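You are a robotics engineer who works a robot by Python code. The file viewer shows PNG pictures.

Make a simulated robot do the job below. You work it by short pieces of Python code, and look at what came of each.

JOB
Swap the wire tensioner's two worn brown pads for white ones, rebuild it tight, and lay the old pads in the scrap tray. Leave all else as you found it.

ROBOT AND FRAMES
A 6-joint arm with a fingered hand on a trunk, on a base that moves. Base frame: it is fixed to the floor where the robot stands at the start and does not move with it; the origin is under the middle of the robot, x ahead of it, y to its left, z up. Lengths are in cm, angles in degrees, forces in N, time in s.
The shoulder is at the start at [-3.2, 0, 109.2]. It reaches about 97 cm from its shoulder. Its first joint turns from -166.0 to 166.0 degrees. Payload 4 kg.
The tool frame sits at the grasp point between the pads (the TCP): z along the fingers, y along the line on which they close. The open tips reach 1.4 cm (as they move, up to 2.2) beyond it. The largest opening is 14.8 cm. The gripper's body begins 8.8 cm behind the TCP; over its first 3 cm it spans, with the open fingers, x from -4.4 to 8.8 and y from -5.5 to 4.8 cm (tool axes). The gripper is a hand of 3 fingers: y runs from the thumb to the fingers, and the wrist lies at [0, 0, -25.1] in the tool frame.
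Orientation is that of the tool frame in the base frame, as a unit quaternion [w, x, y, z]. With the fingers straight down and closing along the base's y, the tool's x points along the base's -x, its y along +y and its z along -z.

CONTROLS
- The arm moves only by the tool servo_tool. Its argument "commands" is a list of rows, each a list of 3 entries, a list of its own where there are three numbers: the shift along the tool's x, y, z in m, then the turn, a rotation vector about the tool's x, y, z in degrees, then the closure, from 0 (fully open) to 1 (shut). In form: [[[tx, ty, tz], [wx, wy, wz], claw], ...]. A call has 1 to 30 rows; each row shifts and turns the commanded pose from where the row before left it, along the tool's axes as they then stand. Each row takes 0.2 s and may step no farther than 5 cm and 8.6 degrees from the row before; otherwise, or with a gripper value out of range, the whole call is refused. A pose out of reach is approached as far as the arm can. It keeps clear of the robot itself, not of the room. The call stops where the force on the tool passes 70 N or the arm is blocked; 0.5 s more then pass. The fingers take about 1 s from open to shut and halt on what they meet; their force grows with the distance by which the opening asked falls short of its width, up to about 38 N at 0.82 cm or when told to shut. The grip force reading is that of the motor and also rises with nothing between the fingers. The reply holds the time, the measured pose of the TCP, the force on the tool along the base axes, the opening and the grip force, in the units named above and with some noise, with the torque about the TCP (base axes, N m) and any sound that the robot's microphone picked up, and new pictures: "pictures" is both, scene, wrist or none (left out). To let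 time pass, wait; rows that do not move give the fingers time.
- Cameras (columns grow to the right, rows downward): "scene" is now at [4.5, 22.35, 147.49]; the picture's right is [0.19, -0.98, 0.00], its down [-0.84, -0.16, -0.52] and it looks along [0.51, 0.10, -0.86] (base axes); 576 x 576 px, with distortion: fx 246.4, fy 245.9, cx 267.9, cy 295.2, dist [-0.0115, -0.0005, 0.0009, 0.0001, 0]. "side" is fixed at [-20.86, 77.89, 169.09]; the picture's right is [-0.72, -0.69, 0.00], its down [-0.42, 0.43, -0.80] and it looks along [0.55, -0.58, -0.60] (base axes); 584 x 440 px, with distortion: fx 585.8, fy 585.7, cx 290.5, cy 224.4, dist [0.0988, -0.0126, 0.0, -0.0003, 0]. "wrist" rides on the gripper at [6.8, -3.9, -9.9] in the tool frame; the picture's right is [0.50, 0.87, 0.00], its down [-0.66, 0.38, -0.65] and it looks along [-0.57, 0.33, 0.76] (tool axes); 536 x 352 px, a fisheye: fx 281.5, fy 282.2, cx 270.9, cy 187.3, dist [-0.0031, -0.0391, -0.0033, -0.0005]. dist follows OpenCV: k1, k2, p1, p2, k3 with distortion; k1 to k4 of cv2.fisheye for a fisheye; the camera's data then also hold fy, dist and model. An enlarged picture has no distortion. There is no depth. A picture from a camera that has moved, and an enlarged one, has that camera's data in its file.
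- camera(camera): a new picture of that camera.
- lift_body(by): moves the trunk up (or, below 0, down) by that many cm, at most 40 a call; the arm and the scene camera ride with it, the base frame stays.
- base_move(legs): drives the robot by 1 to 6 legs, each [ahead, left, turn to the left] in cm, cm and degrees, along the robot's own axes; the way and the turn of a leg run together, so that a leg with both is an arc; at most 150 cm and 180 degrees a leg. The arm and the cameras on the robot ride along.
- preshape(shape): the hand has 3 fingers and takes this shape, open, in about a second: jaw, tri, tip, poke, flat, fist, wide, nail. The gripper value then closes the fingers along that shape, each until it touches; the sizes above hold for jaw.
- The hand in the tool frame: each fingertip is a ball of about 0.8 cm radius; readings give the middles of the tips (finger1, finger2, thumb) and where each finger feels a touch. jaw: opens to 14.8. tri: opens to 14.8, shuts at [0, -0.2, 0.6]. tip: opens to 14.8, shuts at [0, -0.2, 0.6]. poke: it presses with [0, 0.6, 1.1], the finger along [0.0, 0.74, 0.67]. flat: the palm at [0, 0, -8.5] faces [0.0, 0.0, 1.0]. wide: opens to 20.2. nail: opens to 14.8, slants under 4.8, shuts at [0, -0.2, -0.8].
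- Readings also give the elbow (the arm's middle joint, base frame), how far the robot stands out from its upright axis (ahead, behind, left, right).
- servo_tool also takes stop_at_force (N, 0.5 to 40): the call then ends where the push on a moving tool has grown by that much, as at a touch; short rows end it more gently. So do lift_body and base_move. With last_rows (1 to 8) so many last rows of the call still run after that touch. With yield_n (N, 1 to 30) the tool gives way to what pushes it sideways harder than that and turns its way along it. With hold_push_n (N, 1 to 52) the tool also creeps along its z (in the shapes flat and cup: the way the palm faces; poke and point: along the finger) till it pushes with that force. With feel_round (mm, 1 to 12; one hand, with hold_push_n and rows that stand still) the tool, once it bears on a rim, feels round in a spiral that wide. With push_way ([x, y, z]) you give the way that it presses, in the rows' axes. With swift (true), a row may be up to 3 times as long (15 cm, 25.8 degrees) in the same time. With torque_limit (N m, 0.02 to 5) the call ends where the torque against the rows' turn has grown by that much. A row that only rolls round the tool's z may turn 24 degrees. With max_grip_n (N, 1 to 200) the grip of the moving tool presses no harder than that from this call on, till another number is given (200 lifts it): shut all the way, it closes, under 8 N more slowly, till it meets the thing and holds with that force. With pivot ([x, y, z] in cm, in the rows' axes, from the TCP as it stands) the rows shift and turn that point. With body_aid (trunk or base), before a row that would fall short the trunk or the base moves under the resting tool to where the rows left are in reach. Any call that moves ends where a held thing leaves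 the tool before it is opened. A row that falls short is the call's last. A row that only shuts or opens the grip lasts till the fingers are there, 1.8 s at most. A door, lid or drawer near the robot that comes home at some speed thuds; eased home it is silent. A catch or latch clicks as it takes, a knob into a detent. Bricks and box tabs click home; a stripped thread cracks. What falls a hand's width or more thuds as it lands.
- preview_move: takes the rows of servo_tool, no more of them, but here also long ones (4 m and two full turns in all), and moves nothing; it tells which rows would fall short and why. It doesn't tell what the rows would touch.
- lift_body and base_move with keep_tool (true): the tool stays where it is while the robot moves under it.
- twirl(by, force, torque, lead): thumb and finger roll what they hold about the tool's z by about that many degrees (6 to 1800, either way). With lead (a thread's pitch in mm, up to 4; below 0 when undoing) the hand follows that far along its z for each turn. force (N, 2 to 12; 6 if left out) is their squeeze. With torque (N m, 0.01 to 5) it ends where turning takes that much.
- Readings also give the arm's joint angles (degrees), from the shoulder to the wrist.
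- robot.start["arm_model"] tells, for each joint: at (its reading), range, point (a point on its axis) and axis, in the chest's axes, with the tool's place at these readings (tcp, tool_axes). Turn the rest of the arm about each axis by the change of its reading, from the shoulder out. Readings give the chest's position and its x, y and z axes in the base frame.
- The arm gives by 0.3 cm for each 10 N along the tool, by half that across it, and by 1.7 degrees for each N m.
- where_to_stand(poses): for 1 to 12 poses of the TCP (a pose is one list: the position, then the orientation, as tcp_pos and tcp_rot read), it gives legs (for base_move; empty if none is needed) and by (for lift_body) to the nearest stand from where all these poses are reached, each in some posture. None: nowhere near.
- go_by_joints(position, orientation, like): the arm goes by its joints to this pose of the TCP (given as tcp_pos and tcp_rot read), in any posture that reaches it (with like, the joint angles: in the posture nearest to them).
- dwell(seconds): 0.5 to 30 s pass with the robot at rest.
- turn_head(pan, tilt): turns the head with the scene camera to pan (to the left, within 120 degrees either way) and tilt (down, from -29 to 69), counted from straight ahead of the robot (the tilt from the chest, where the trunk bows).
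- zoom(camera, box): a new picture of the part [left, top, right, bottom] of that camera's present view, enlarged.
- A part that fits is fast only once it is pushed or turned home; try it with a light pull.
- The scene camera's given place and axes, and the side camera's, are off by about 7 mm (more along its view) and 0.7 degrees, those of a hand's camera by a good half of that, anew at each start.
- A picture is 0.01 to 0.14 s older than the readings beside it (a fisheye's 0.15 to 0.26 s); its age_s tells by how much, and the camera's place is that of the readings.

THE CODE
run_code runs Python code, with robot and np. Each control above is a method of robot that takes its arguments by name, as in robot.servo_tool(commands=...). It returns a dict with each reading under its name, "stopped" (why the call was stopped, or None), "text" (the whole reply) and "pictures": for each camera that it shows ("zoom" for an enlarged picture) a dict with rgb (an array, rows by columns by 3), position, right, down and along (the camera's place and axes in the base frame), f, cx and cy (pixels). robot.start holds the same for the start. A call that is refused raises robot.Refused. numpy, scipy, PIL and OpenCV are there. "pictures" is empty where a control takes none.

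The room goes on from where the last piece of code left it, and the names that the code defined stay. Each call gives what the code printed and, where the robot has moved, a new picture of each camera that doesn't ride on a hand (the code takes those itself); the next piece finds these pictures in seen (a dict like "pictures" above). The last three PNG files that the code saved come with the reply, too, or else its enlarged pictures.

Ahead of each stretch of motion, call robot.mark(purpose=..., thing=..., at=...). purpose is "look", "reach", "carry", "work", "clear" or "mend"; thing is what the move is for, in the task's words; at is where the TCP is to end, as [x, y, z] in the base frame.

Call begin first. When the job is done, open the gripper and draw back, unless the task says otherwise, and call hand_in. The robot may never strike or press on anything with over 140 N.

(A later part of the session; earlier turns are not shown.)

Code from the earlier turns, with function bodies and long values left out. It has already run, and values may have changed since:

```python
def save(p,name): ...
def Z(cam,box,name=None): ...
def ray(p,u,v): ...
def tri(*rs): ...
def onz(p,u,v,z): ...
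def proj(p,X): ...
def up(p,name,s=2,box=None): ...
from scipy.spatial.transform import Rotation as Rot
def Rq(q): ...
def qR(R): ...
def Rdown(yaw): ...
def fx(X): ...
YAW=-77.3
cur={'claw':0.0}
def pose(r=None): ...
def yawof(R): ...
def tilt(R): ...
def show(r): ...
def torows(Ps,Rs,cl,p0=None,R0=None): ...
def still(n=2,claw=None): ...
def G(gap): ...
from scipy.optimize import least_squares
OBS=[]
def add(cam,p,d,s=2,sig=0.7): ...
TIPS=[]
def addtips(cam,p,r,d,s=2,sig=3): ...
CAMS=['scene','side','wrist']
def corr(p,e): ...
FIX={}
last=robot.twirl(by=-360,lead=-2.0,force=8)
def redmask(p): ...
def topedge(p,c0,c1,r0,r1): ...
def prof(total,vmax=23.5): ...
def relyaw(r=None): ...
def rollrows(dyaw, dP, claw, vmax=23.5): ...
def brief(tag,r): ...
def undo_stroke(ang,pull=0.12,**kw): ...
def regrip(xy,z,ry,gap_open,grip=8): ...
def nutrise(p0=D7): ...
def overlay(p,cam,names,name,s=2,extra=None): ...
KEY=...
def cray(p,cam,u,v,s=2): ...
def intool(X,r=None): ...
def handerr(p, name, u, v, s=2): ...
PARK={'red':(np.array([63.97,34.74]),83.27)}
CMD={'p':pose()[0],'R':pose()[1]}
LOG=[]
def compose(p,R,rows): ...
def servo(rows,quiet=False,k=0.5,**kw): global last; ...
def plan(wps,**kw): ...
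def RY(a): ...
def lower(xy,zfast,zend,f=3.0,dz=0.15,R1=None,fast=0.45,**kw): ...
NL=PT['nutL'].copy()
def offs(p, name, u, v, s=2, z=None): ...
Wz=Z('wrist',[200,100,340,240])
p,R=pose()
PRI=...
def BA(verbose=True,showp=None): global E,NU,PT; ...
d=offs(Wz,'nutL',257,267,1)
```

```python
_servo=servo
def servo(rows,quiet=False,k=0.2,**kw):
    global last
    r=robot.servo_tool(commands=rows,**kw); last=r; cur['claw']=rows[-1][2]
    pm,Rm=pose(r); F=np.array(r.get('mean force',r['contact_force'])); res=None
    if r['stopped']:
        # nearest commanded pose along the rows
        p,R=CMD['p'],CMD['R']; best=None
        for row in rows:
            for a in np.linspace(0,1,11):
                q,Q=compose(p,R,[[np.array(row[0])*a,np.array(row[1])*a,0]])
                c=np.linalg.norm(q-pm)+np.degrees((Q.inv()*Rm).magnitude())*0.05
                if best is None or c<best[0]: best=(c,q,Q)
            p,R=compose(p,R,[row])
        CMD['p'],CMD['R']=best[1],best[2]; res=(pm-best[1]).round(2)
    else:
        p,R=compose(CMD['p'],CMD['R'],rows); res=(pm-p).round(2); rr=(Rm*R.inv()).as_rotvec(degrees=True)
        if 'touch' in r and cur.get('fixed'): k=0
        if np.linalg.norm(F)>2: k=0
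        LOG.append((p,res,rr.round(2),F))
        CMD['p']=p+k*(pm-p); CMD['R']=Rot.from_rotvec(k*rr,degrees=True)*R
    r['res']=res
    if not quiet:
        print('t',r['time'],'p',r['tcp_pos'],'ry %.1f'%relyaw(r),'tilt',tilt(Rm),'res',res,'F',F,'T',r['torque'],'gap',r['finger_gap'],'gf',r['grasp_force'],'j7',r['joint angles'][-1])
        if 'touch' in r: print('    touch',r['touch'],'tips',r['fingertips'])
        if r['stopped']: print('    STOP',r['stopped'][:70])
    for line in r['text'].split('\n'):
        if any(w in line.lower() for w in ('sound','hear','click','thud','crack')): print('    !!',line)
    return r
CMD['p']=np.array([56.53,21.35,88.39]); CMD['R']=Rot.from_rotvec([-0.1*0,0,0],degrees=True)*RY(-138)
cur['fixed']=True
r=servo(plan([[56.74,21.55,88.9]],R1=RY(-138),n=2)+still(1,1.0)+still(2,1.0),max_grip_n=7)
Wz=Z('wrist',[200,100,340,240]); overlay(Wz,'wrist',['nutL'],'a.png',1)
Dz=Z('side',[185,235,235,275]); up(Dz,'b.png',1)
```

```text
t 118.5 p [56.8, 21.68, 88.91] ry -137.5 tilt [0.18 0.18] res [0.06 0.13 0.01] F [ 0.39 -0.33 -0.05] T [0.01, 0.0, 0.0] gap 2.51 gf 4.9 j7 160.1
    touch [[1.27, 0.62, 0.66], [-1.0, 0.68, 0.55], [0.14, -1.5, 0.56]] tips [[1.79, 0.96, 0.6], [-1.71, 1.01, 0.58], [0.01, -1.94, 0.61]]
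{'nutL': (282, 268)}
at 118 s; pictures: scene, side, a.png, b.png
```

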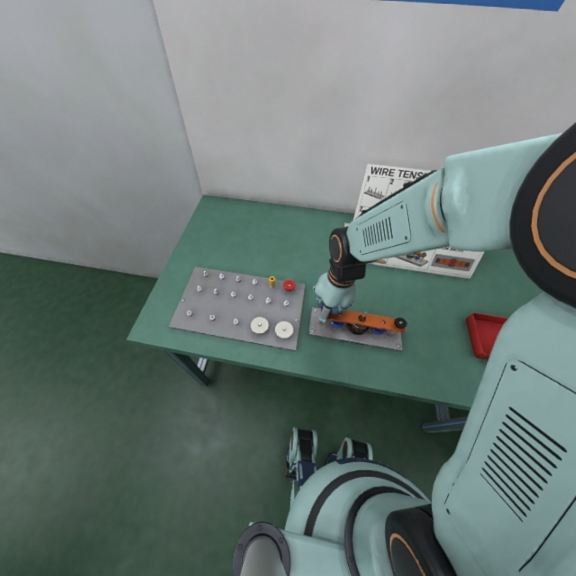

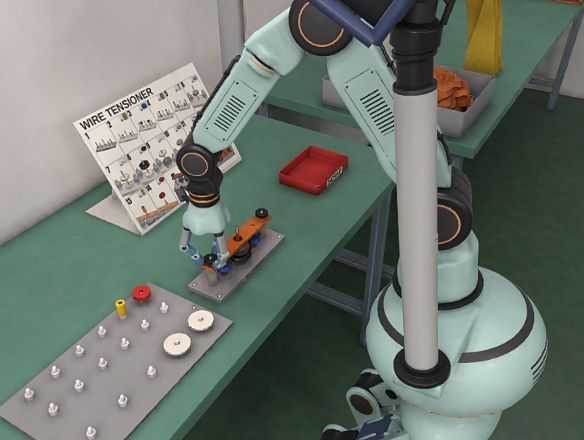

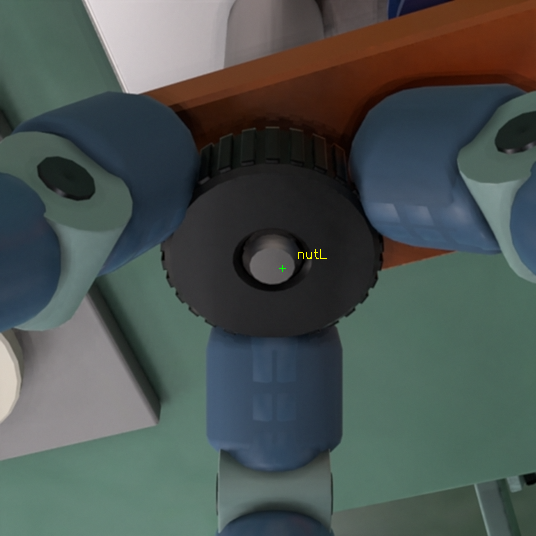

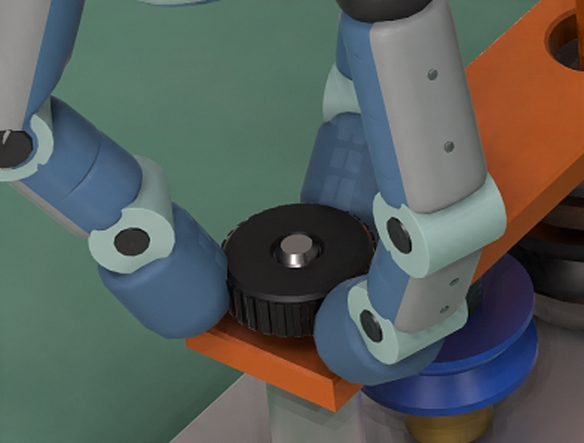

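```python
def cry():
    return (yawof(CMD['R'])-YAW+180)%360-180
def rollrows(dyaw,dP,claw,vmax=23.5,R=None):
    R=R or CMD['R']; rows=[]; w=prof(dyaw,vmax)
    for x in w:
        t=R.inv().apply(np.array(dP)*x/w.sum())/100
        rows.append([[float(a) for a in t],[0,0,float(-x)],claw]); R=R*Rot.from_euler('z',-x,degrees=True)
    return rows
def brief(tag,r):
    print(tag,'t',r['time'],'p',r['tcp_pos'],'res',r.get('res'),'ry %.0f'%relyaw(r),'F',r.get('mean force',r['contact_force']),'T',r['torque'],'gap',r['finger_gap'],'gf',r['grasp_force'],(r['stopped'] or '')[:60])
def regrip(xy,z,ry,gap_open,grip=7,ry0=None):
    ry0=cry() if ry0 is None else ry0
    rows=still(1,G(gap_open))+rollrows(ry-ry0,np.r_[xy,z]-CMD['p'],G(gap_open))+still(2,1.0)
    r=servo(rows,quiet=True,max_grip_n=grip); brief('grip',r); return r
def undo_stroke(ang,pull=0.2,**kw):
    r=servo(rollrows(ang,[0,0,0.125*ang/360+pull],1.0)+still(2),quiet=True,**kw); brief('turn',r); return r
robot.mark(purpose='work',thing='left black nut',at=[56.8,21.6,89.6])
Dn0=Z('side',[185,235,235,275])
r=servo([[[0,0,0],[0,0,-4],1.0],[[0,0,0],[0,0,-6],1.0]],quiet=True); brief('ease',r)
r=undo_stroke(290,pull=0.15)
Wz=Z('wrist',[200,100,340,240]); overlay(Wz,'wrist',['nutL'],'a.png',1)
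Dz=Z('side',[185,235,235,275]); up(Dz,'b.png',1)
```

```text
ease t 119.2 p [56.81, 21.66, 88.92] res [0.07 0.11 0.02] ry -128 F [0.3, 0.5, 0.3] T [0.0, 0.01, -0.02] gap 2.46 gf 4.9 
turn t 122.6 p [56.76, 21.58, 89.07] res [ 0.02  0.03 -0.08] ry 163 F [0.41, -0.25, -2.49] T [0.0, 0.0, 0.0] gap 2.54 gf 7.1 
{'nutL': (264, 256)}
at 123 s; pictures: scene, side, a.png, b.png
```

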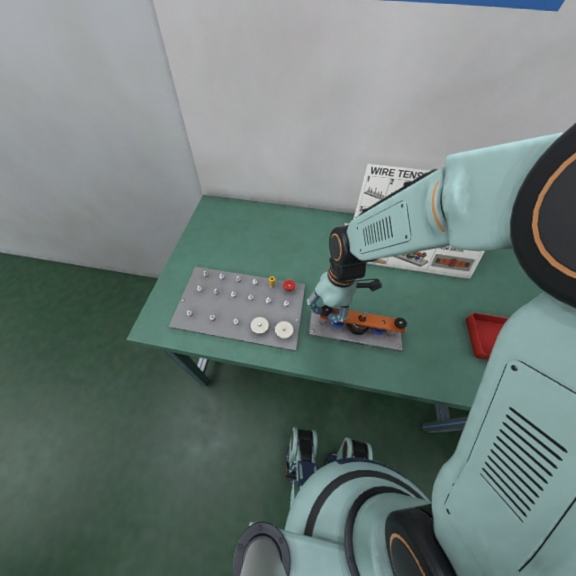

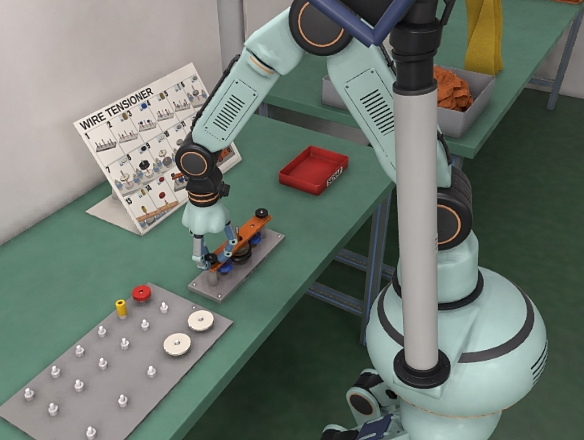

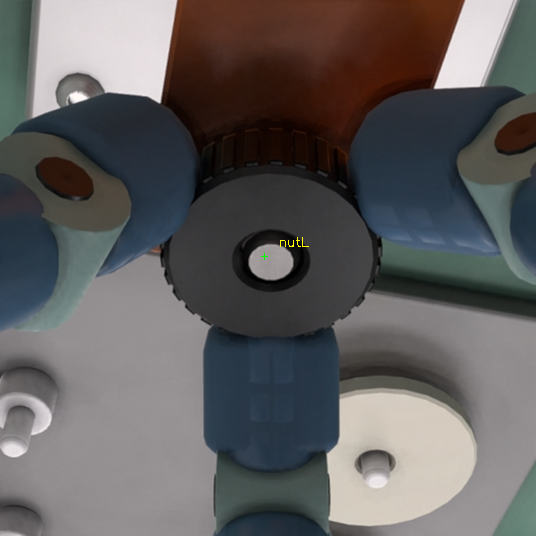

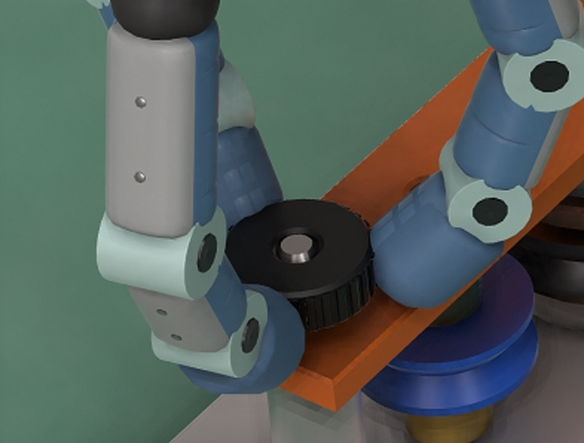

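```python
def undo_loop(xy,z,ry0,ry1,gap_open,turned,nmax=7):
    for i in range(nmax):
        regrip(xy,z,ry0,gap_open)
        r=undo_stroke(ry1-ry0,pull=0.2); turned+=ry1-ry0; z+=0.125*(ry1-ry0)/360
        print('   turned',turned,'z %.2f'%z)
        if r['stopped'] or r['mean force'][2]>-1.2: break
    return turned,z
XL=np.array([56.75,21.55])
tL,zL=undo_loop(XL,89.0,-142,168,3.5,315)
Wz=Z('wrist',[200,100,340,240]); overlay(Wz,'wrist',['nutL'],'a.png',1)
Dz=Z('side',[185,235,235,275]); up(Dz,'b.png',1)
```

```text
grip t 128.0 p [56.75, 21.5, 89.13] res [ 0.   -0.05  0.13] ry -142 F [0.72, 0.33, 0.58] T [0.01, 0.02, 0.03] gap 2.52 gf 4.6 
turn t 131.5 p [56.77, 21.54, 89.2] res [ 0.02 -0.01 -0.11] ry 168 F [1.78, 0.32, -3.11] T [0.02, -0.03, -0.05] gap 2.39 gf 7.0 
   turned 625 z 89.11
grip t 136.8 p [56.78, 21.64, 89.03] res [ 0.03  0.09 -0.08] ry -142 F [0.34, 0.73, 0.77] T [0.03, 0.0, -0.02] gap 2.37 gf 5.1 
turn t 140.4 p [56.7, 21.68, 89.04] res [-0.05  0.13 -0.38] ry 168 F [1.15, 2.97, -2.82] T [0.0, -0.05, -0.08] gap 2.28 gf 6.9 
   turned 935 z 89.22
grip t 146.3 p [56.74, 21.5, 89.01] res [-0.01 -0.05 -0.21] ry -142 F [0.25, -0.49, 0.1] T [0.02, 0.02, 0.0] gap 2.62 gf 5.9 
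turn t 150.4 p [56.75, 21.53, 89.15] res [ 0.   -0.02 -0.37] ry 168 F [-0.22, -0.27, -1.82] T [0.03, 0.01, 0.0] gap 2.46 gf 6.9 
   turned 1245 z 89.32
grip t 156.1 p [56.6, 21.52, 89.13] res [-0.15 -0.03 -0.19] ry -141 F [-0.23, 0.12, 0.53] T [-0.02, -0.02, -0.03] gap 2.34 gf 5.1 
turn t 159.6 p [56.81, 21.59, 89.28] res [ 0.06  0.04 -0.35] ry 168 F [0.16, 2.25, 0.15] T [-0.02, 0.03, -0.04] gap 2.32 gf 6.7 
   turned 1555 z 89.43
{'nutL': (269, 246)}
at 160 s; pictures: scene, side, a.png, b.png
```

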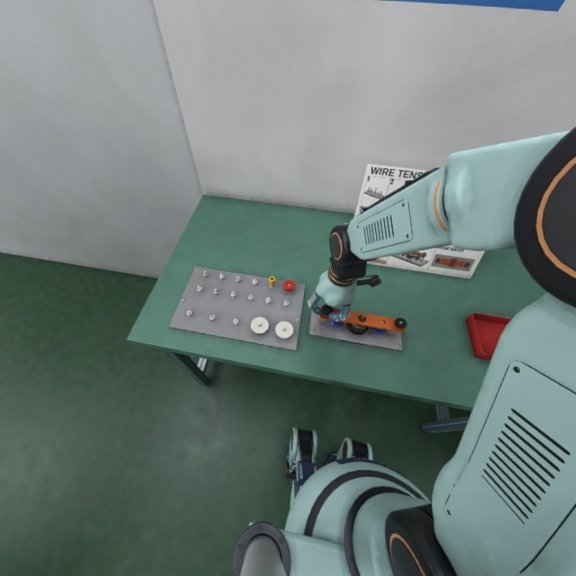

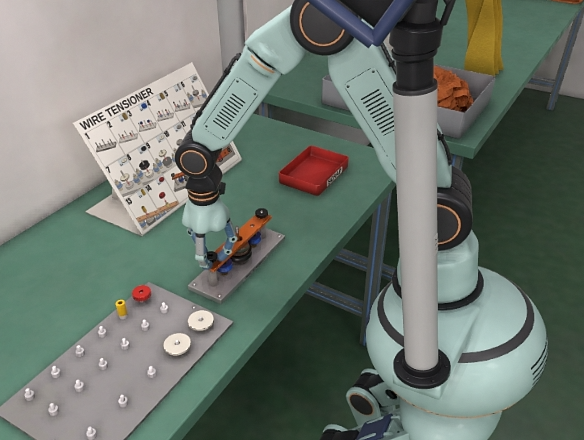

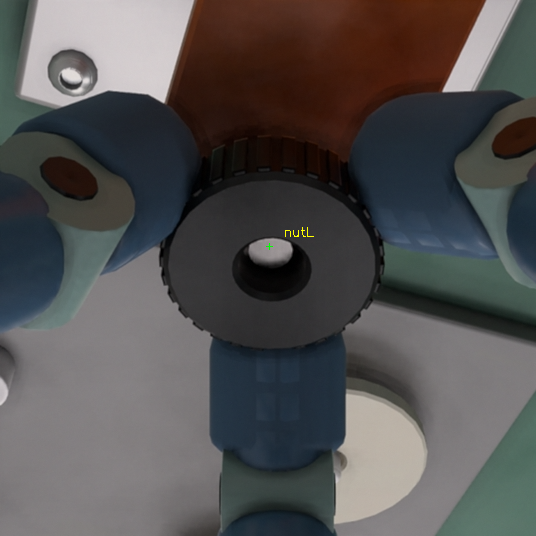

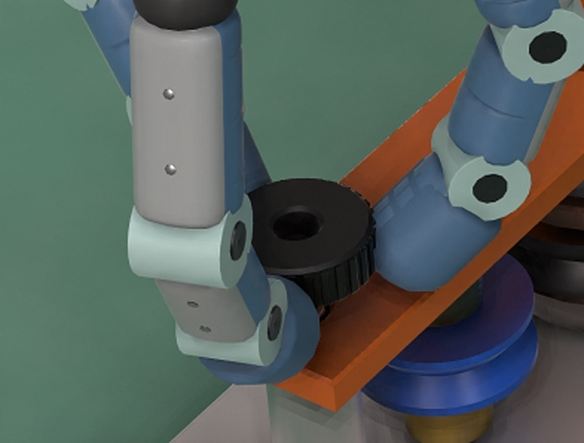

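```python
B2=PT['B2'].copy()
robot.mark(purpose='carry',thing='left black nut',at=[B2[0],B2[1],83.2])
p=CMD['p'].copy()
r=servo(plan([p+[0,0,1.3]],R1=CMD['R'],n=3),stop_at_force=5)
if not r['stopped']:
    cur['fixed']=False
    CMD['p'][2]=0.5*(CMD['p'][2]+r['tcp_pos'][2]); p=CMD['p'].copy()
    r=servo(plan([p+[0,0,2.2],[B2[0],B2[1],91],[B2[0],B2[1],85.8]],R1=RY(60),n=19,rwin=(0.03,0.97),rad=2.2),k=0.4)
    Wz=Z('wrist',[190,40,350,220]); overlay(Wz,'wrist',KEY,'a.png',1.5)
    Dz=Z('side',[115,275,180,340]); overlay(Dz,'side',KEY,'b.png',1.5)
```

```text
t 160.7 p [56.72, 21.58, 90.6] ry 168.4 tilt [0.08 0.08] res [-0.03  0.03 -0.33] F [ 0.4  0.  -0.5] T [0.03, 0.0, 0.02] gap 2.23 gf 5.3 j7 -145.9
    touch [[1.22, 0.68, 0.54], [-1.17, 0.77, 0.61], [0.06, -1.44, 0.55]] tips [[1.63, 1.09, 0.62], [-1.75, 1.04, 0.6], [-0.01, -2.05, 0.6]]
Traceback (most recent call last):
  File "code43", line 9, in <module>
    r=servo(plan([p+[0,0,2.2],[B2[0],B2[1],91],[B2[0],B2[1],85.8]],R1=RY(60),n=19,rwin=(0.03,0.97),rad=2.2),k=0.4)
  File "code40", line 5, in servo
    r=robot.servo_tool(commands=rows,**kw); last=r; cur['claw']=rows[-1][2]
Refused: row 9 steps farther than a row can; nothing moved
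at 161 s; pictures: scene, side
```

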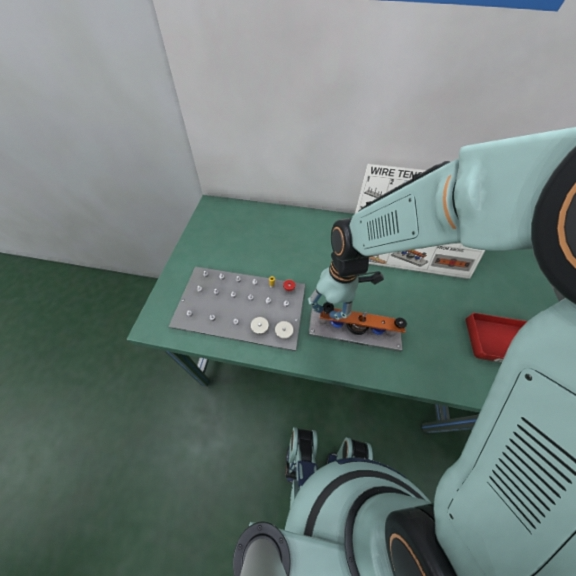

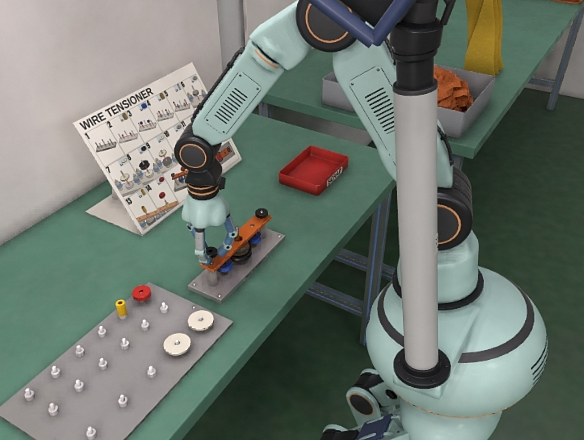

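```python
def plan(wps,ry=None,claw=None,step=3.5,n=None,cwin=(0,1),rwin=(0,1),rad=2.5,wmax=18,tiltv=None):
    p0,R0=CMD['p'],CMD['R']; y0=cry()
    if last['joint angles'][-1]<-120 and y0<-100: y0+=360
    if last['joint angles'][-1]>120 and y0>100: y0-=360
    y1=y0 if ry is None else ry
    W=[np.array(p0,float)]+[np.array(w,float) for w in wps]
    pts=[W[0]]
    for i in range(1,len(W)-1):
        a,b,c=W[i-1],W[i],W[i+1]; la=np.linalg.norm(b-a); lc=np.linalg.norm(c-b)
        ra=min(rad,la*(1 if i==1 else .5)*0.999); rc=min(rad,lc*(1 if i==len(W)-2 else .5)*0.999)
        s=b+(a-b)/la*ra; e=b+(c-b)/lc*rc
        for t in np.linspace(0,1,15): pts.append((1-t)**2*s+2*t*(1-t)*b+t*t*e)
    pts.append(W[-1]); pts=np.array(pts)
    d=np.r_[0,np.cumsum(np.linalg.norm(np.diff(pts,axis=0),axis=1)+1e-9)]; L=d[-1]
    if n is None: n=int(max(2,np.ceil(1.5*L/step),np.ceil(1.5*abs(y1-y0)/wmax/(rwin[1]-rwin[0]))))
    n=min(n,30)
    t=np.arange(1,n+1)/n; s=3*t**2-2*t**3
    Ps=[np.array([np.interp(x*L,d,pts[:,k]) for k in range(3)]) for x in s]
    u=np.clip((t-rwin[0])/(rwin[1]-rwin[0]),0,1); u=3*u**2-2*u**3
    Rs=[RY(y0+(y1-y0)*x) for x in u]
    if tiltv is not None: Rs=[Rot.from_rotvec(tiltv,degrees=True)*R for R in Rs]
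    c0=cur['claw']; c1=c0 if claw is None else claw
    v=np.clip((t-cwin[0])/(cwin[1]-cwin[0]),0,1)
    rows=torows(Ps,Rs,c0+(c1-c0)*v,p0,R0)
    for row in rows[1:]: row[1][0]=row[1][1]=0.0
    return rows
CMD['p'][2]=90.62; p=CMD['p'].copy()
r=servo(plan([p+[0,0,2.2],[B2[0],B2[1],91],[B2[0],B2[1],85.8]],ry=0,rwin=(0.03,0.9),rad=2.2),k=0.4)
Wz=Z('wrist',[190,40,350,220]); overlay(Wz,'wrist',KEY,'a.png',1.5)
Dz=Z('side',[115,275,180,340]); overlay(Dz,'side',KEY,'b.png',1.5)
```

```text
Traceback (most recent call last):
  File "code44", line 29, in <module>
    r=servo(plan([p+[0,0,2.2],[B2[0],B2[1],91],[B2[0],B2[1],85.8]],ry=0,rwin=(0.03,0.9),rad=2.2),k=0.4)
  File "code40", line 5, in servo
    r=robot.servo_tool(commands=rows,**kw); last=r; cur['claw']=rows[-1][2]
Refused: row 4 steps farther than a row can; nothing moved
at 161 s; pictures: scene, side
```

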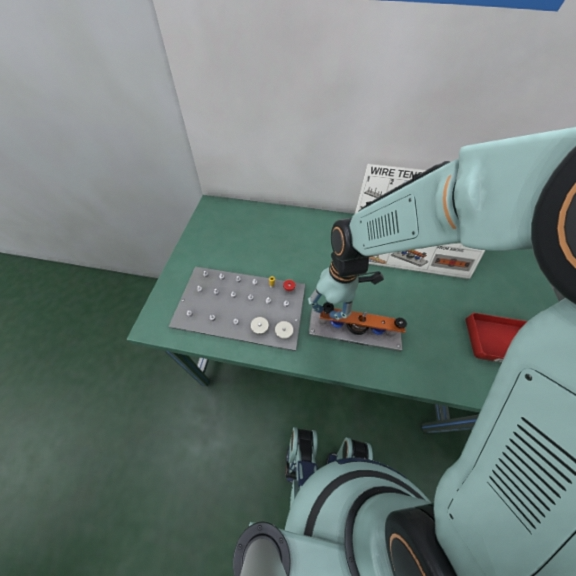

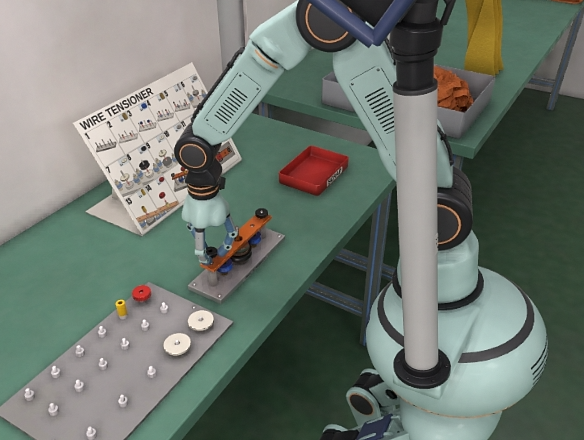

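```python
def plan(wps,ry=None,claw=None,step=3.5,n=None,cwin=(0,1),r0=0,r1=0,rad=2.5,tiltv=None):
    # r0,r1: rows at the start / end without turning
    p0,R0=CMD['p'],CMD['R']; y0=cry()
    if last['joint angles'][-1]<-120 and y0<-100: y0+=360
    if last['joint angles'][-1]>120 and y0>100: y0-=360
    y1=y0 if ry is None else ry
    W=[np.array(p0,float)]+[np.array(w,float) for w in wps]
    pts=[W[0]]
    for i in range(1,len(W)-1):
        a,b,c=W[i-1],W[i],W[i+1]; la=np.linalg.norm(b-a); lc=np.linalg.norm(c-b)
        ra=min(rad,la*(1 if i==1 else .5)*0.999); rc=min(rad,lc*(1 if i==len(W)-2 else .5)*0.999)
        s=b+(a-b)/la*ra; e=b+(c-b)/lc*rc
        for t in np.linspace(0,1,15): pts.append((1-t)**2*s+2*t*(1-t)*b+t*t*e)
    pts.append(W[-1]); pts=np.array(pts)
    d=np.r_[0,np.cumsum(np.linalg.norm(np.diff(pts,axis=0),axis=1)+1e-9)]; L=d[-1]
    da=y1-y0; m=len(prof(da,8.4)) if abs(da)>8 else 1
    n=max(n or 2,int(np.ceil(1.5*L/step)) if n is None else 2,m+r0+r1)
    assert n<=30,n
    t=np.arange(1,n+1)/n; s=3*t**2-2*t**3
    Ps=[np.array([np.interp(x*L,d,pts[:,k]) for k in range(3)]) for x in s]
    m=n-r0-r1; w=np.ones(m)
    if m>=5: w[[0,-1]]=0.35; w[[1,-2]]=0.75
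    elif m>=3: w[[0,-1]]=0.6
    u=np.cumsum(np.r_[np.zeros(r0),w/w.sum(),np.zeros(r1)])
    Rs=[RY(y0+da*x) for x in u]
    if tiltv is not None: Rs=[Rot.from_rotvec(tiltv,degrees=True)*R for R in Rs]
    c0=cur['claw']; c1=c0 if claw is None else claw
    v=np.clip((t-cwin[0])/(cwin[1]-cwin[0]),0,1)
    return torows(Ps,Rs,c0+(c1-c0)*v,p0,R0)
p=CMD['p'].copy()
r=servo(plan([p+[0,0,2.2],[B2[0],B2[1],91],[B2[0],B2[1],85.8]],ry=0,rad=2.2),k=0.4)
Wz=Z('wrist',[190,40,350,220]); overlay(Wz,'wrist',KEY,'a.png',1.5)
Dz=Z('side',[115,275,180,340]); overlay(Dz,'side',KEY,'b.png',1.5)
```

```text
t 165.4 p [56.83, 38.91, 85.75] ry 0.1 tilt [-0.07 -0.09] res [-0.16  0.01 -0.05] F [-0.1 -0.6  0.2] T [0.02, -0.02, -0.01] gap 2.3 gf 4.7 j7 39.4
    touch [[1.2, 0.72, 0.61], [-1.1, 0.68, 0.56], [0.12, -1.48, 0.63]] tips [[1.6, 1.05, 0.62], [-1.75, 1.04, 0.6], [-0.01, -2.05, 0.6]]
{'A2': (733, 640), 'B1': (244, 722), 'B2': (407, 478), 'B3': (654, 109)}
{'A1': (375, 183), 'A2': (180, 351), 'B1': (597, 291), 'B2': (407, 465), 'B3': (202, 650), 'bBR': (447, 74)}
at 165 s; pictures: scene, side, a.png, b.png
```

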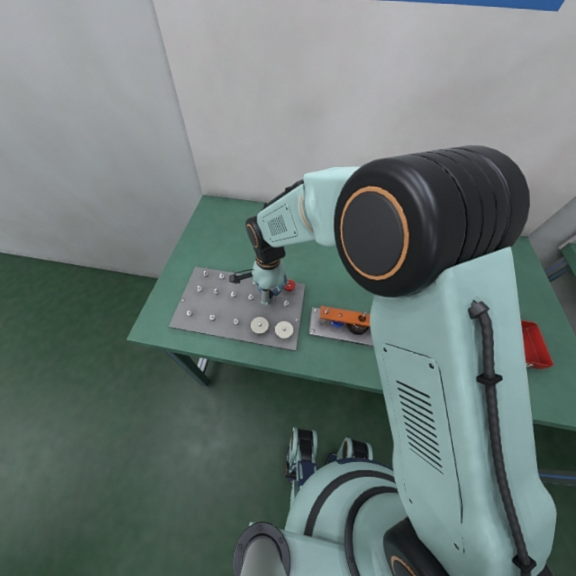

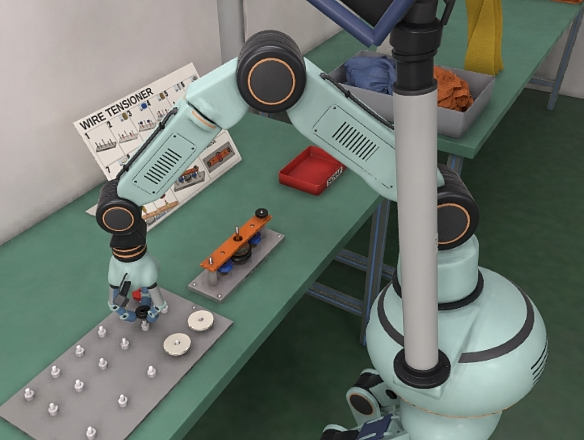

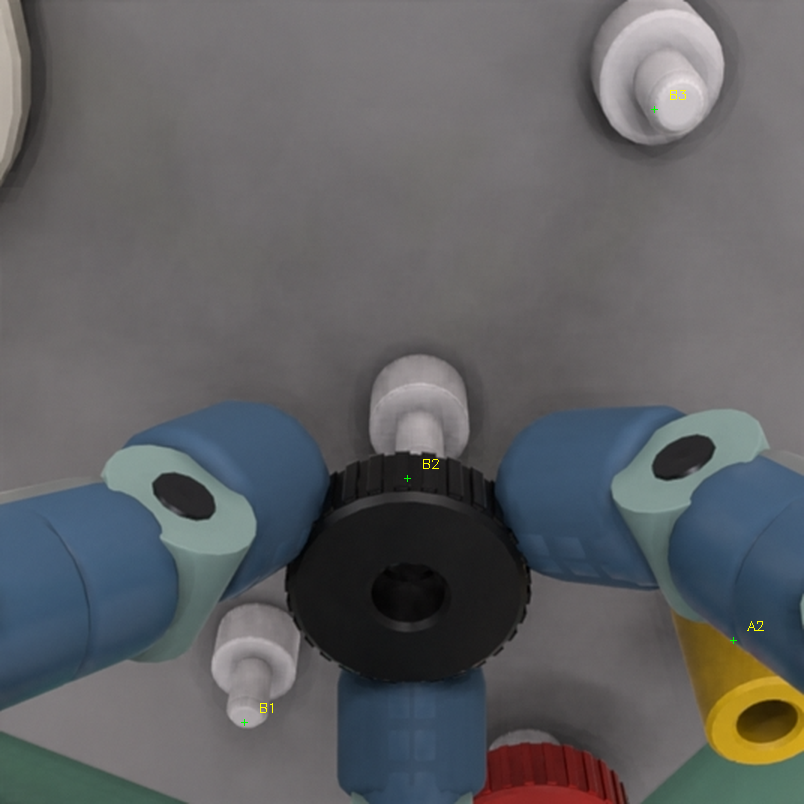

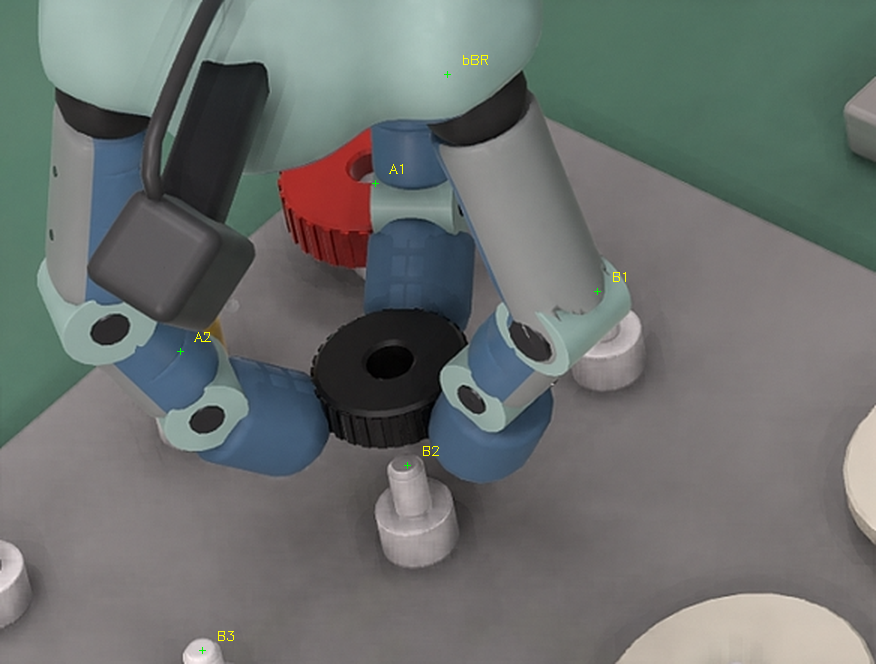

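```python
print(Wz['age_s'])
Wz2_=Z('wrist',[190,40,350,220]); print(Wz2_['age_s'],np.abs(Wz2_['rgb'].astype(int)-Wz['rgb']).mean(), Wz2_['position'],Wz['position'],Wz2_['right'],Wz['right'])
overlay(Wz2_,'wrist',KEY,'a.png',1.5)
```

```text
0.206
0.206 7.907453172569986 [51.61 44.8  95.72] [51.61 44.8  95.72] [ 0.7342  0.6789 -0.004 ] [ 0.7342  0.6789 -0.004 ]
{'A2': (733, 640), 'B1': (244, 722), 'B2': (407, 478), 'B3': (654, 109)}
at 165 s; pictures: a.png
```

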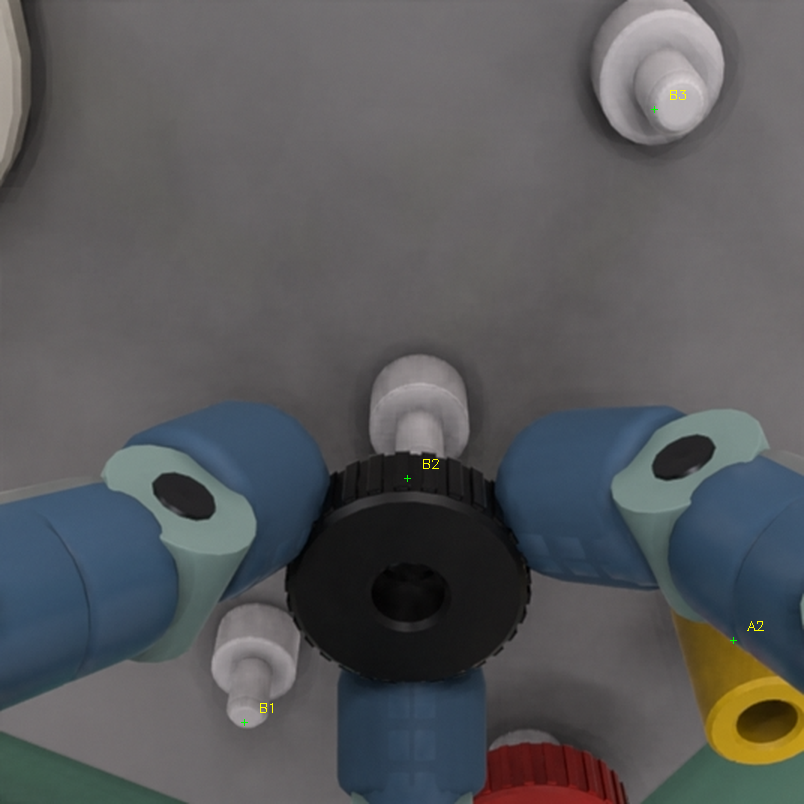

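```python
r=servo(still(1),k=0.4)
Wz=Z('wrist',[190,40,350,220]); overlay(Wz,'wrist',KEY,'a.png',1.5)
Dz=Z('side',[128,298,163,338]); 
p,R=pose(); ex={'t0':p,'t1.3':p+R.apply([0,0,1.3]),'t2.75':p+R.apply([0,0,2.75])}
overlay(Dz,'side',['B2'],'b.png',1.5,ex)
print({k:(proj(corr(Wz,E['wrist']),v)*1.5).round() for k,v in ex.items()})
```

```text
t 165.6 p [56.83, 38.92, 85.76] ry 0.2 tilt [-0.07 -0.09] res [-0.1   0.01 -0.02] F [ 0.25 -0.19 -0.24] T [0.01, -0.01, 0.02] gap 2.3 gf 5.3 j7 39.3
    touch [[1.24, 0.7, 0.65], [-1.17, 0.69, 0.59], [0.08, -1.39, 0.56]] tips [[1.6, 1.05, 0.62], [-1.75, 1.04, 0.6], [-0.01, -2.05, 0.6]]
{'A2': (732, 640), 'B1': (244, 722), 'B2': (407, 477), 'B3': (655, 109)}
{'B2': (420, 376), 't0': (392, 221), 't1.3': (409, 298), 't2.75': (427, 384)}
{'t0': array([398., 587.]), 't1.3': array([398., 527.]), 't2.75': array([399., 470.])}
at 166 s; pictures: scene, side, a.png, b.png
```

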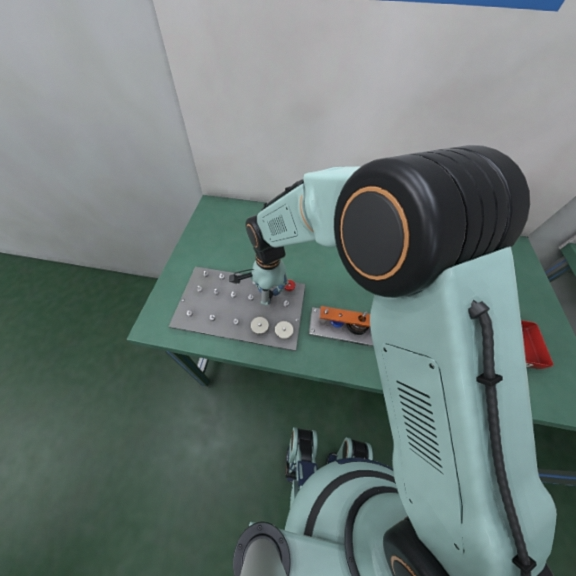

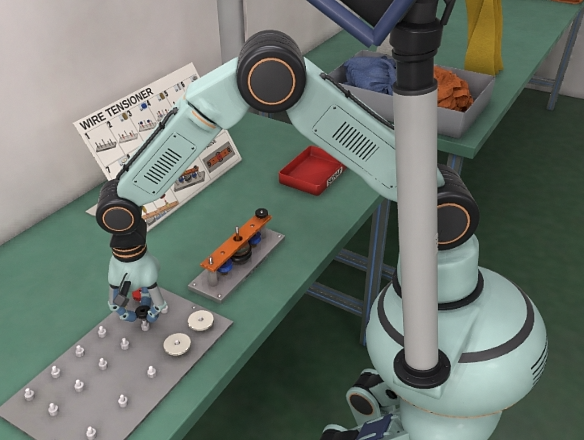

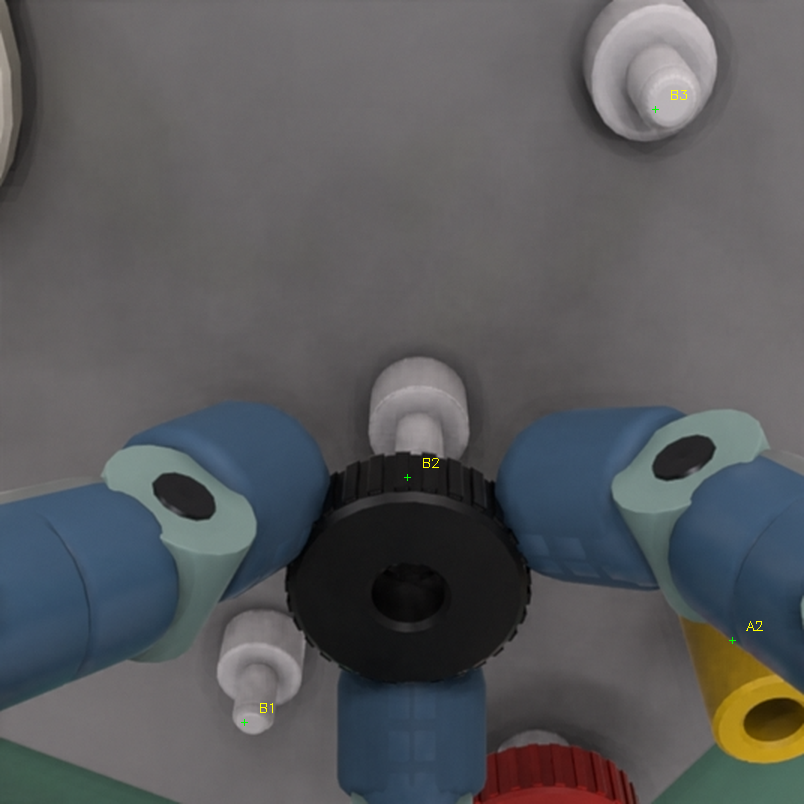

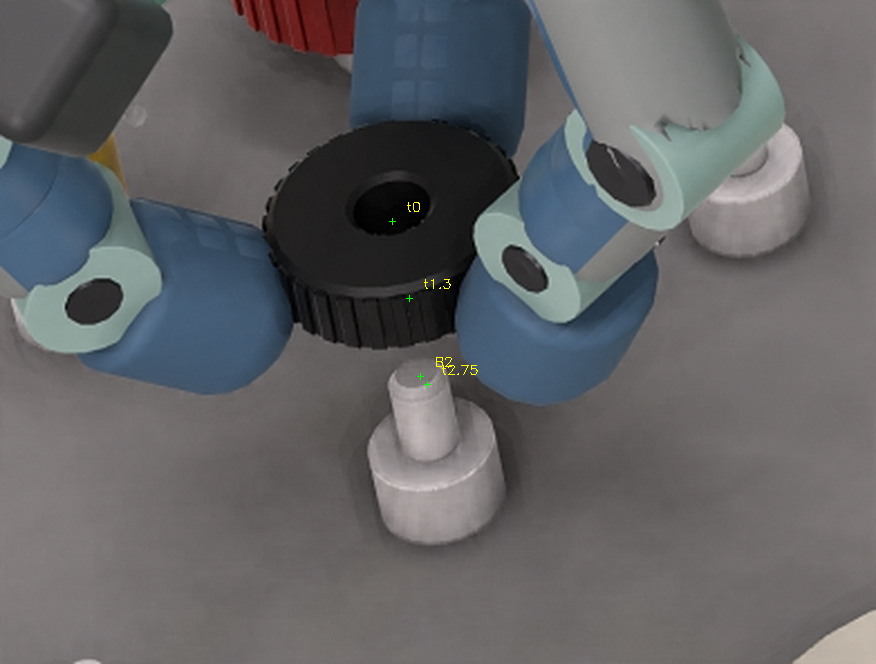

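```python
add('wrist',Wz,{'B1':(252,721),'B3':(671,101)},s=1.5,sig=0.9)
r=lower(CMD['p'][:2]+[0.14,0.04],84.5,82.8,dz=0.17)
Wz=Z('wrist',[190,40,350,220]); overlay(Wz,'wrist',KEY,'a.png',1.2)
Dz=Z('side',[128,298,163,338]); up(Dz,'b.png',1)
print({tuple(o[1]['position']) for o in OBS if o[0]=='wrist'})
```

```text
t 169.2 p [57.0, 38.89, 83.21] ry 0.2 tilt [-0.16 -0.02] res [-0.03 -0.06 -0.01] F [1.1 0.3 1. ] T [-0.02, 0.02, -0.01] gap 2.35 gf 6.9 j7 39.4
    touch [[1.31, 0.73, 0.65], [-1.1, 0.66, 0.56], [0.14, -1.39, 0.63]] tips [[1.78, 1.08, 0.68], [-1.56, 1.03, 0.59], [-0.01, -2.05, 0.6]]
    STOP stopped in row 14: the force on the tool changed by as much as was ask
{'A2': (614, 604), 'B2': (320, 468), 'B3': (555, 144)}
{(np.float64(64.21), np.float64(20.74), np.float64(98.57)), (np.float64(54.34), np.float64(16.68), np.float64(106.54)), (np.float64(64.39), np.float64(19.19), np.float64(100.07)), (np.float64(51.6), np.float64(44.79), np.float64(95.73)), (np.float64(53.65), np.float64(17.91), np.float64(100.29)), (np.float64(56.42), np.float64(33.1), np.float64(95.26)), (np.float64(60.7), np.float64(4.48), np.float64(101.14)), (np.float64(53.44), np.float64(18.1), np.float64(100.49)), (np.float64(65.14), np.float64(47.86), np.float64(97.87))}
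at 169 s; pictures: scene, side, a.png, b.png
```

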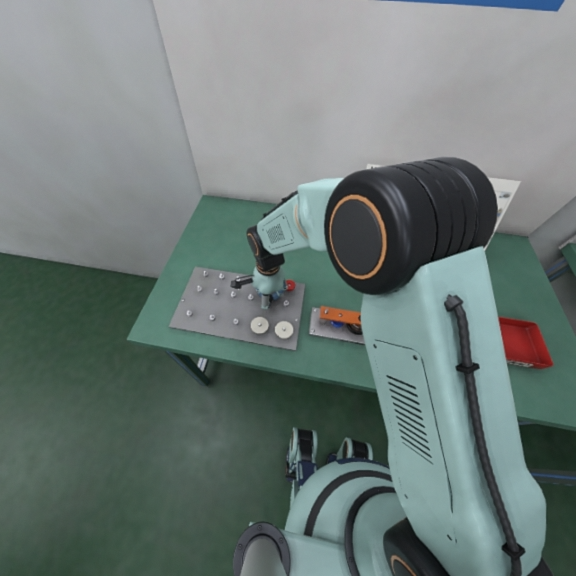

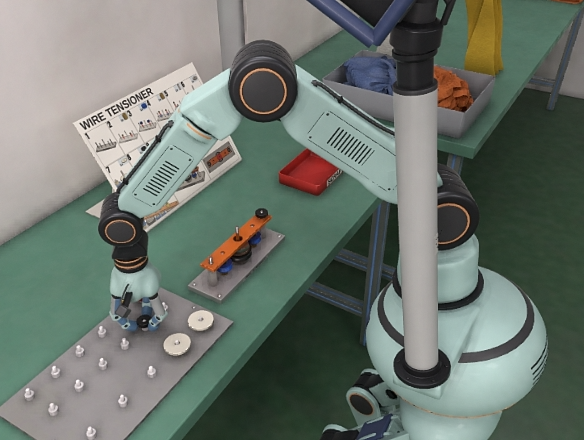

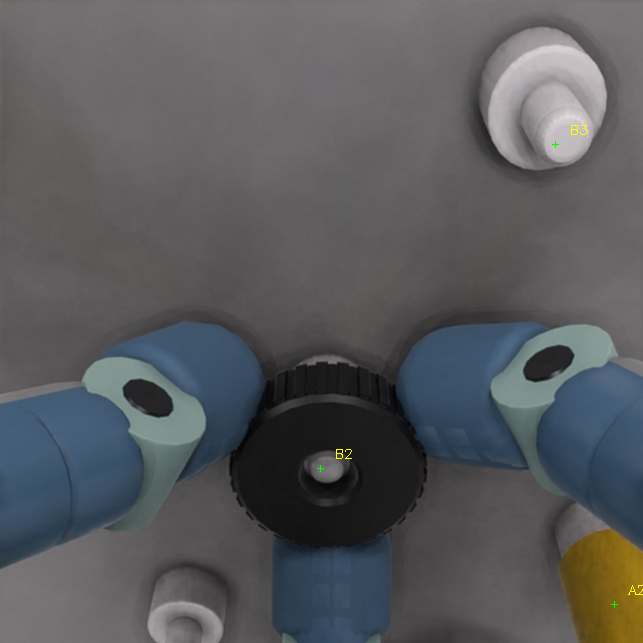

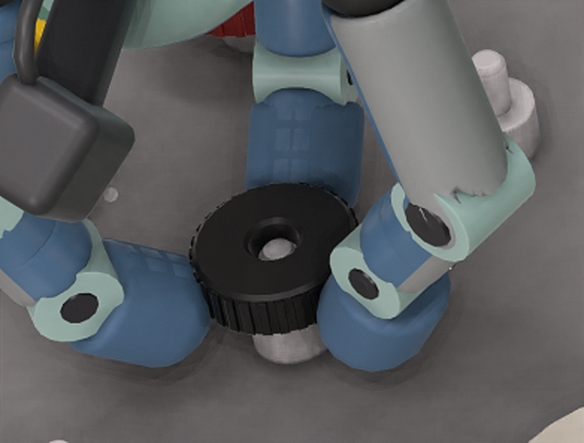

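```python
add('wrist',Wz,{'B2':(326,469),'B3':(564,141)},s=1.2,sig=0.9)
stale=[(54.34,16.68,106.54),(53.44,18.1,100.49),(56.42,33.1,95.26),(65.14,47.86,97.87),(64.21,20.74,98.57),(64.39,19.19,100.07)]
OBS[:]=[o for o in OBS if not (o[0]=='wrist' and tuple(o[1]['position']) in stale)]
BA(showp=KEY)
PARK['nutL']=(np.array([57.0,38.92]),83.21)
robot.mark(purpose='clear',thing='left black nut',at=[57,38.9,86])
r=servo(still(1,G(3.6)),k=0.3)
NR=PT['nutR'].copy()
robot.mark(purpose='reach',thing='right black nut',at=[NR[0],NR[1],88.9])
p=CMD['p']
r=servo(plan([[p[0],p[1],89],[56.5,26,93.5],[NR[0],NR[1]+4,93.7],[NR[0],NR[1],92.5],[NR[0],NR[1],90.2]],ry=-158,claw=G(3.7),r0=3,r1=1,rad=2.5)+still(1),k=0.4)
Wz=Z('wrist',[190,40,350,220]); overlay(Wz,'wrist',KEY,'a.png',1.5)
```

```text
rms 0.5330267340677949 off [-0.17 -0.11]
scene [-0.37 -0.07  0.09  0.44 -0.43 -0.16]
side [ 0.14 -0.15  0.12 -0.13 -0.2  -0.05]
wrist [ 0.01  0.39 -1.05 -0.19 -0.1   0.09]
A1 [64.08 34.81 83.02] [70.17 19.87 83.02]
A2 [62.86 40.25 83.02] [70.17 25.45 83.02]
B1 [58.27 33.5  83.02] [64.21 19.87 83.02]
B2 [57.04 38.95 83.02] [64.2  25.45 83.02]
B3 [55.82 44.43 83.02] [64.22 31.07 83.02]
C1 [49.7  30.75 83.01] [55.25 19.07 83.01]
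C2 [48.12 37.78 83.01] [55.25 26.27 83.01]
C3 [46.53 44.79 83.01] [55.24 33.46 83.01]
red [59.01 12.14 90.76] [60.24 -1.13 90.76]
nutL [56.9  21.61 88.88] [60.26  8.57 88.88]
nutR [61.13  2.66 88.88] [ 60.22 -10.85  88.88]
pinL [57.76 17.71 87.28] [60.24  4.58 87.28]
pinR [60.24  6.59 87.28] [60.22 -6.81 87.28]
barFL [54.79 22.68 87.24] [58.43 10.08 87.24]
barBL [58.28 23.44 87.24] [62.01 10.05 87.24]
barFR [59.68  0.84 87.23] [ 58.4  -12.3   87.23]
scrFL [53.05 23.12 81.61] [56.83 10.89 81.61]
bBR [68.02 30.65 80.78] [73.1  14.95 80.78]
bFR [45.84 25.63 80.73] [50.35 14.93 80.73]
t 170.1 p [57.0, 38.89, 83.16] ry 0.2 tilt [-0.16 -0.02] res [-0.03 -0.06 -0.06] F [ 0.02 -0.01  0.65] T [0.0, 0.04, 0.01] gap 3.5 gf 0.1 j7 39.5
t 175.7 p [61.09, 2.7, 90.09] ry -157.9 tilt [0. 0.] res [-0.04  0.04 -0.11] F [-0.5  0.5  1.2] T [-0.01, -0.01, 0.03] gap 3.53 gf 0.1 j7 147.7
{'nutR': (408, 529), 'pinR': (204, 605), 'barFR': (564, 497)}
at 176 s; pictures: scene, side, a.png
```

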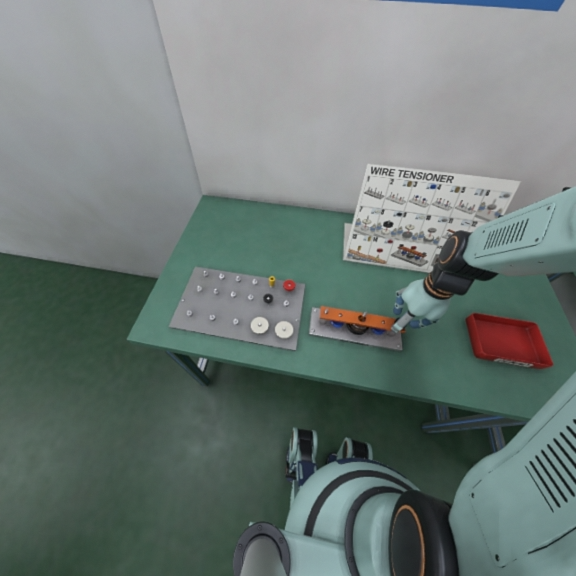

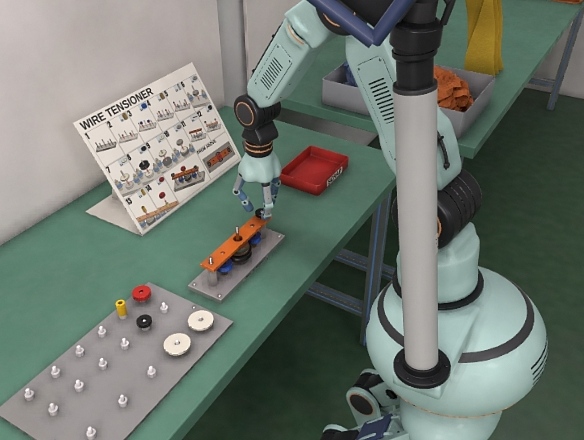

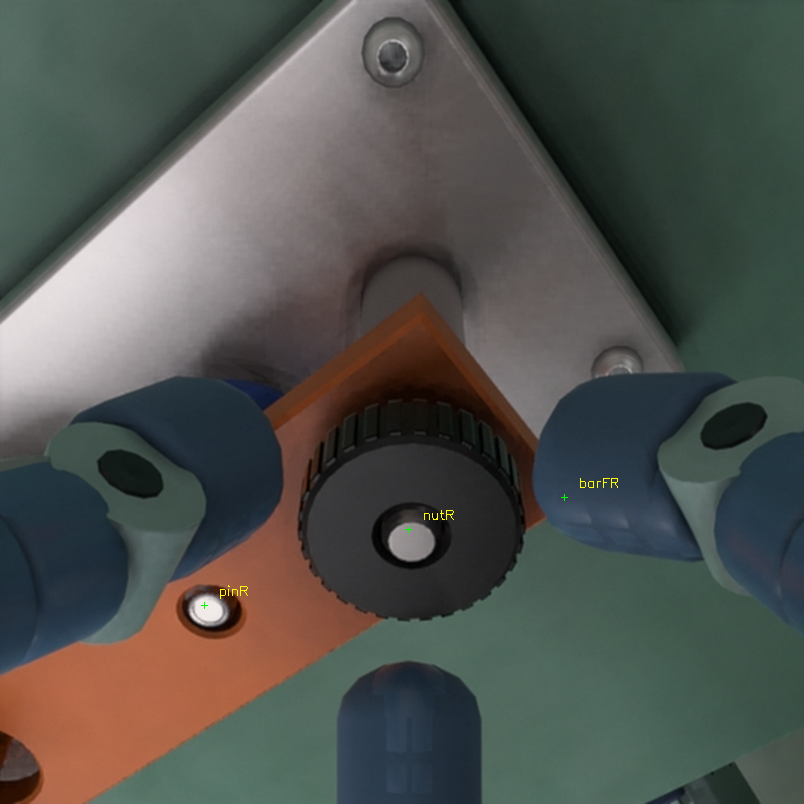

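```python
add('wrist',Wz,{'nutR':(411,542),'pinR':(208,609)},s=1.5,sig=0.9)
d=offs(Wz,'nutR',411,542,1.5); print(d,CMD['p'])
XR=CMD['p'][:2]+0.7*d
cur['fixed']=True
r=servo(plan([np.r_[XR,88.92]],claw=G(3.4),n=3)+still(1,1.0)+still(3,1.0),max_grip_n=7)
if abs(r['finger_gap']-2.45)<0.35 and np.linalg.norm(r['mean force'])<2.5:
    robot.mark(purpose='work',thing='right black nut',at=[XR[0],XR[1],89.6])
    for a in (4,4,4):
        r=servo([[[0,0,0],[0,0,-a],1.0]],quiet=True); brief('ease',r)
Wz=Z('wrist',[200,100,340,240]); overlay(Wz,'wrist',['nutR'],'a.png',1)
```

```text
[-0.153  0.009] [61.1158444   2.67546146 90.156     ]
t 177.8 p [61.12, 2.62, 88.88] ry -157.9 tilt [0. 0.] res [ 0.11 -0.06 -0.04] F [-0.58  0.3   0.27] T [0.02, 0.03, -0.02] gap 2.43 gf 6.9 j7 147.6
    touch [[1.35, 0.52, 0.59], [-1.18, 0.69, 0.6], [0.11, -1.45, 0.61]] tips [[1.74, 1.01, 0.72], [-1.75, 0.94, 0.64], [0.03, -1.97, 0.64]]
ease t 178.4 p [61.13, 2.61, 88.89] res [ 0.12 -0.07 -0.03] ry -154 F [-0.8, -0.4, 0.2] T [-0.01, -0.01, -0.05] gap 2.42 gf 6.9 
ease t 179.0 p [61.11, 2.6, 88.85] res [ 0.1  -0.08 -0.07] ry -150 F [0.1, 0.3, 0.8] T [0.02, 0.0, -0.03] gap 2.48 gf 6.9 
ease t 179.4 p [61.1, 2.61, 88.86] res [ 0.09 -0.07 -0.06] ry -146 F [0.0, -0.4, 0.3] T [0.0, -0.01, -0.03] gap 2.48 gf 6.5 
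{'nutR': (274, 264)}
at 179 s; pictures: scene, side, a.png
```

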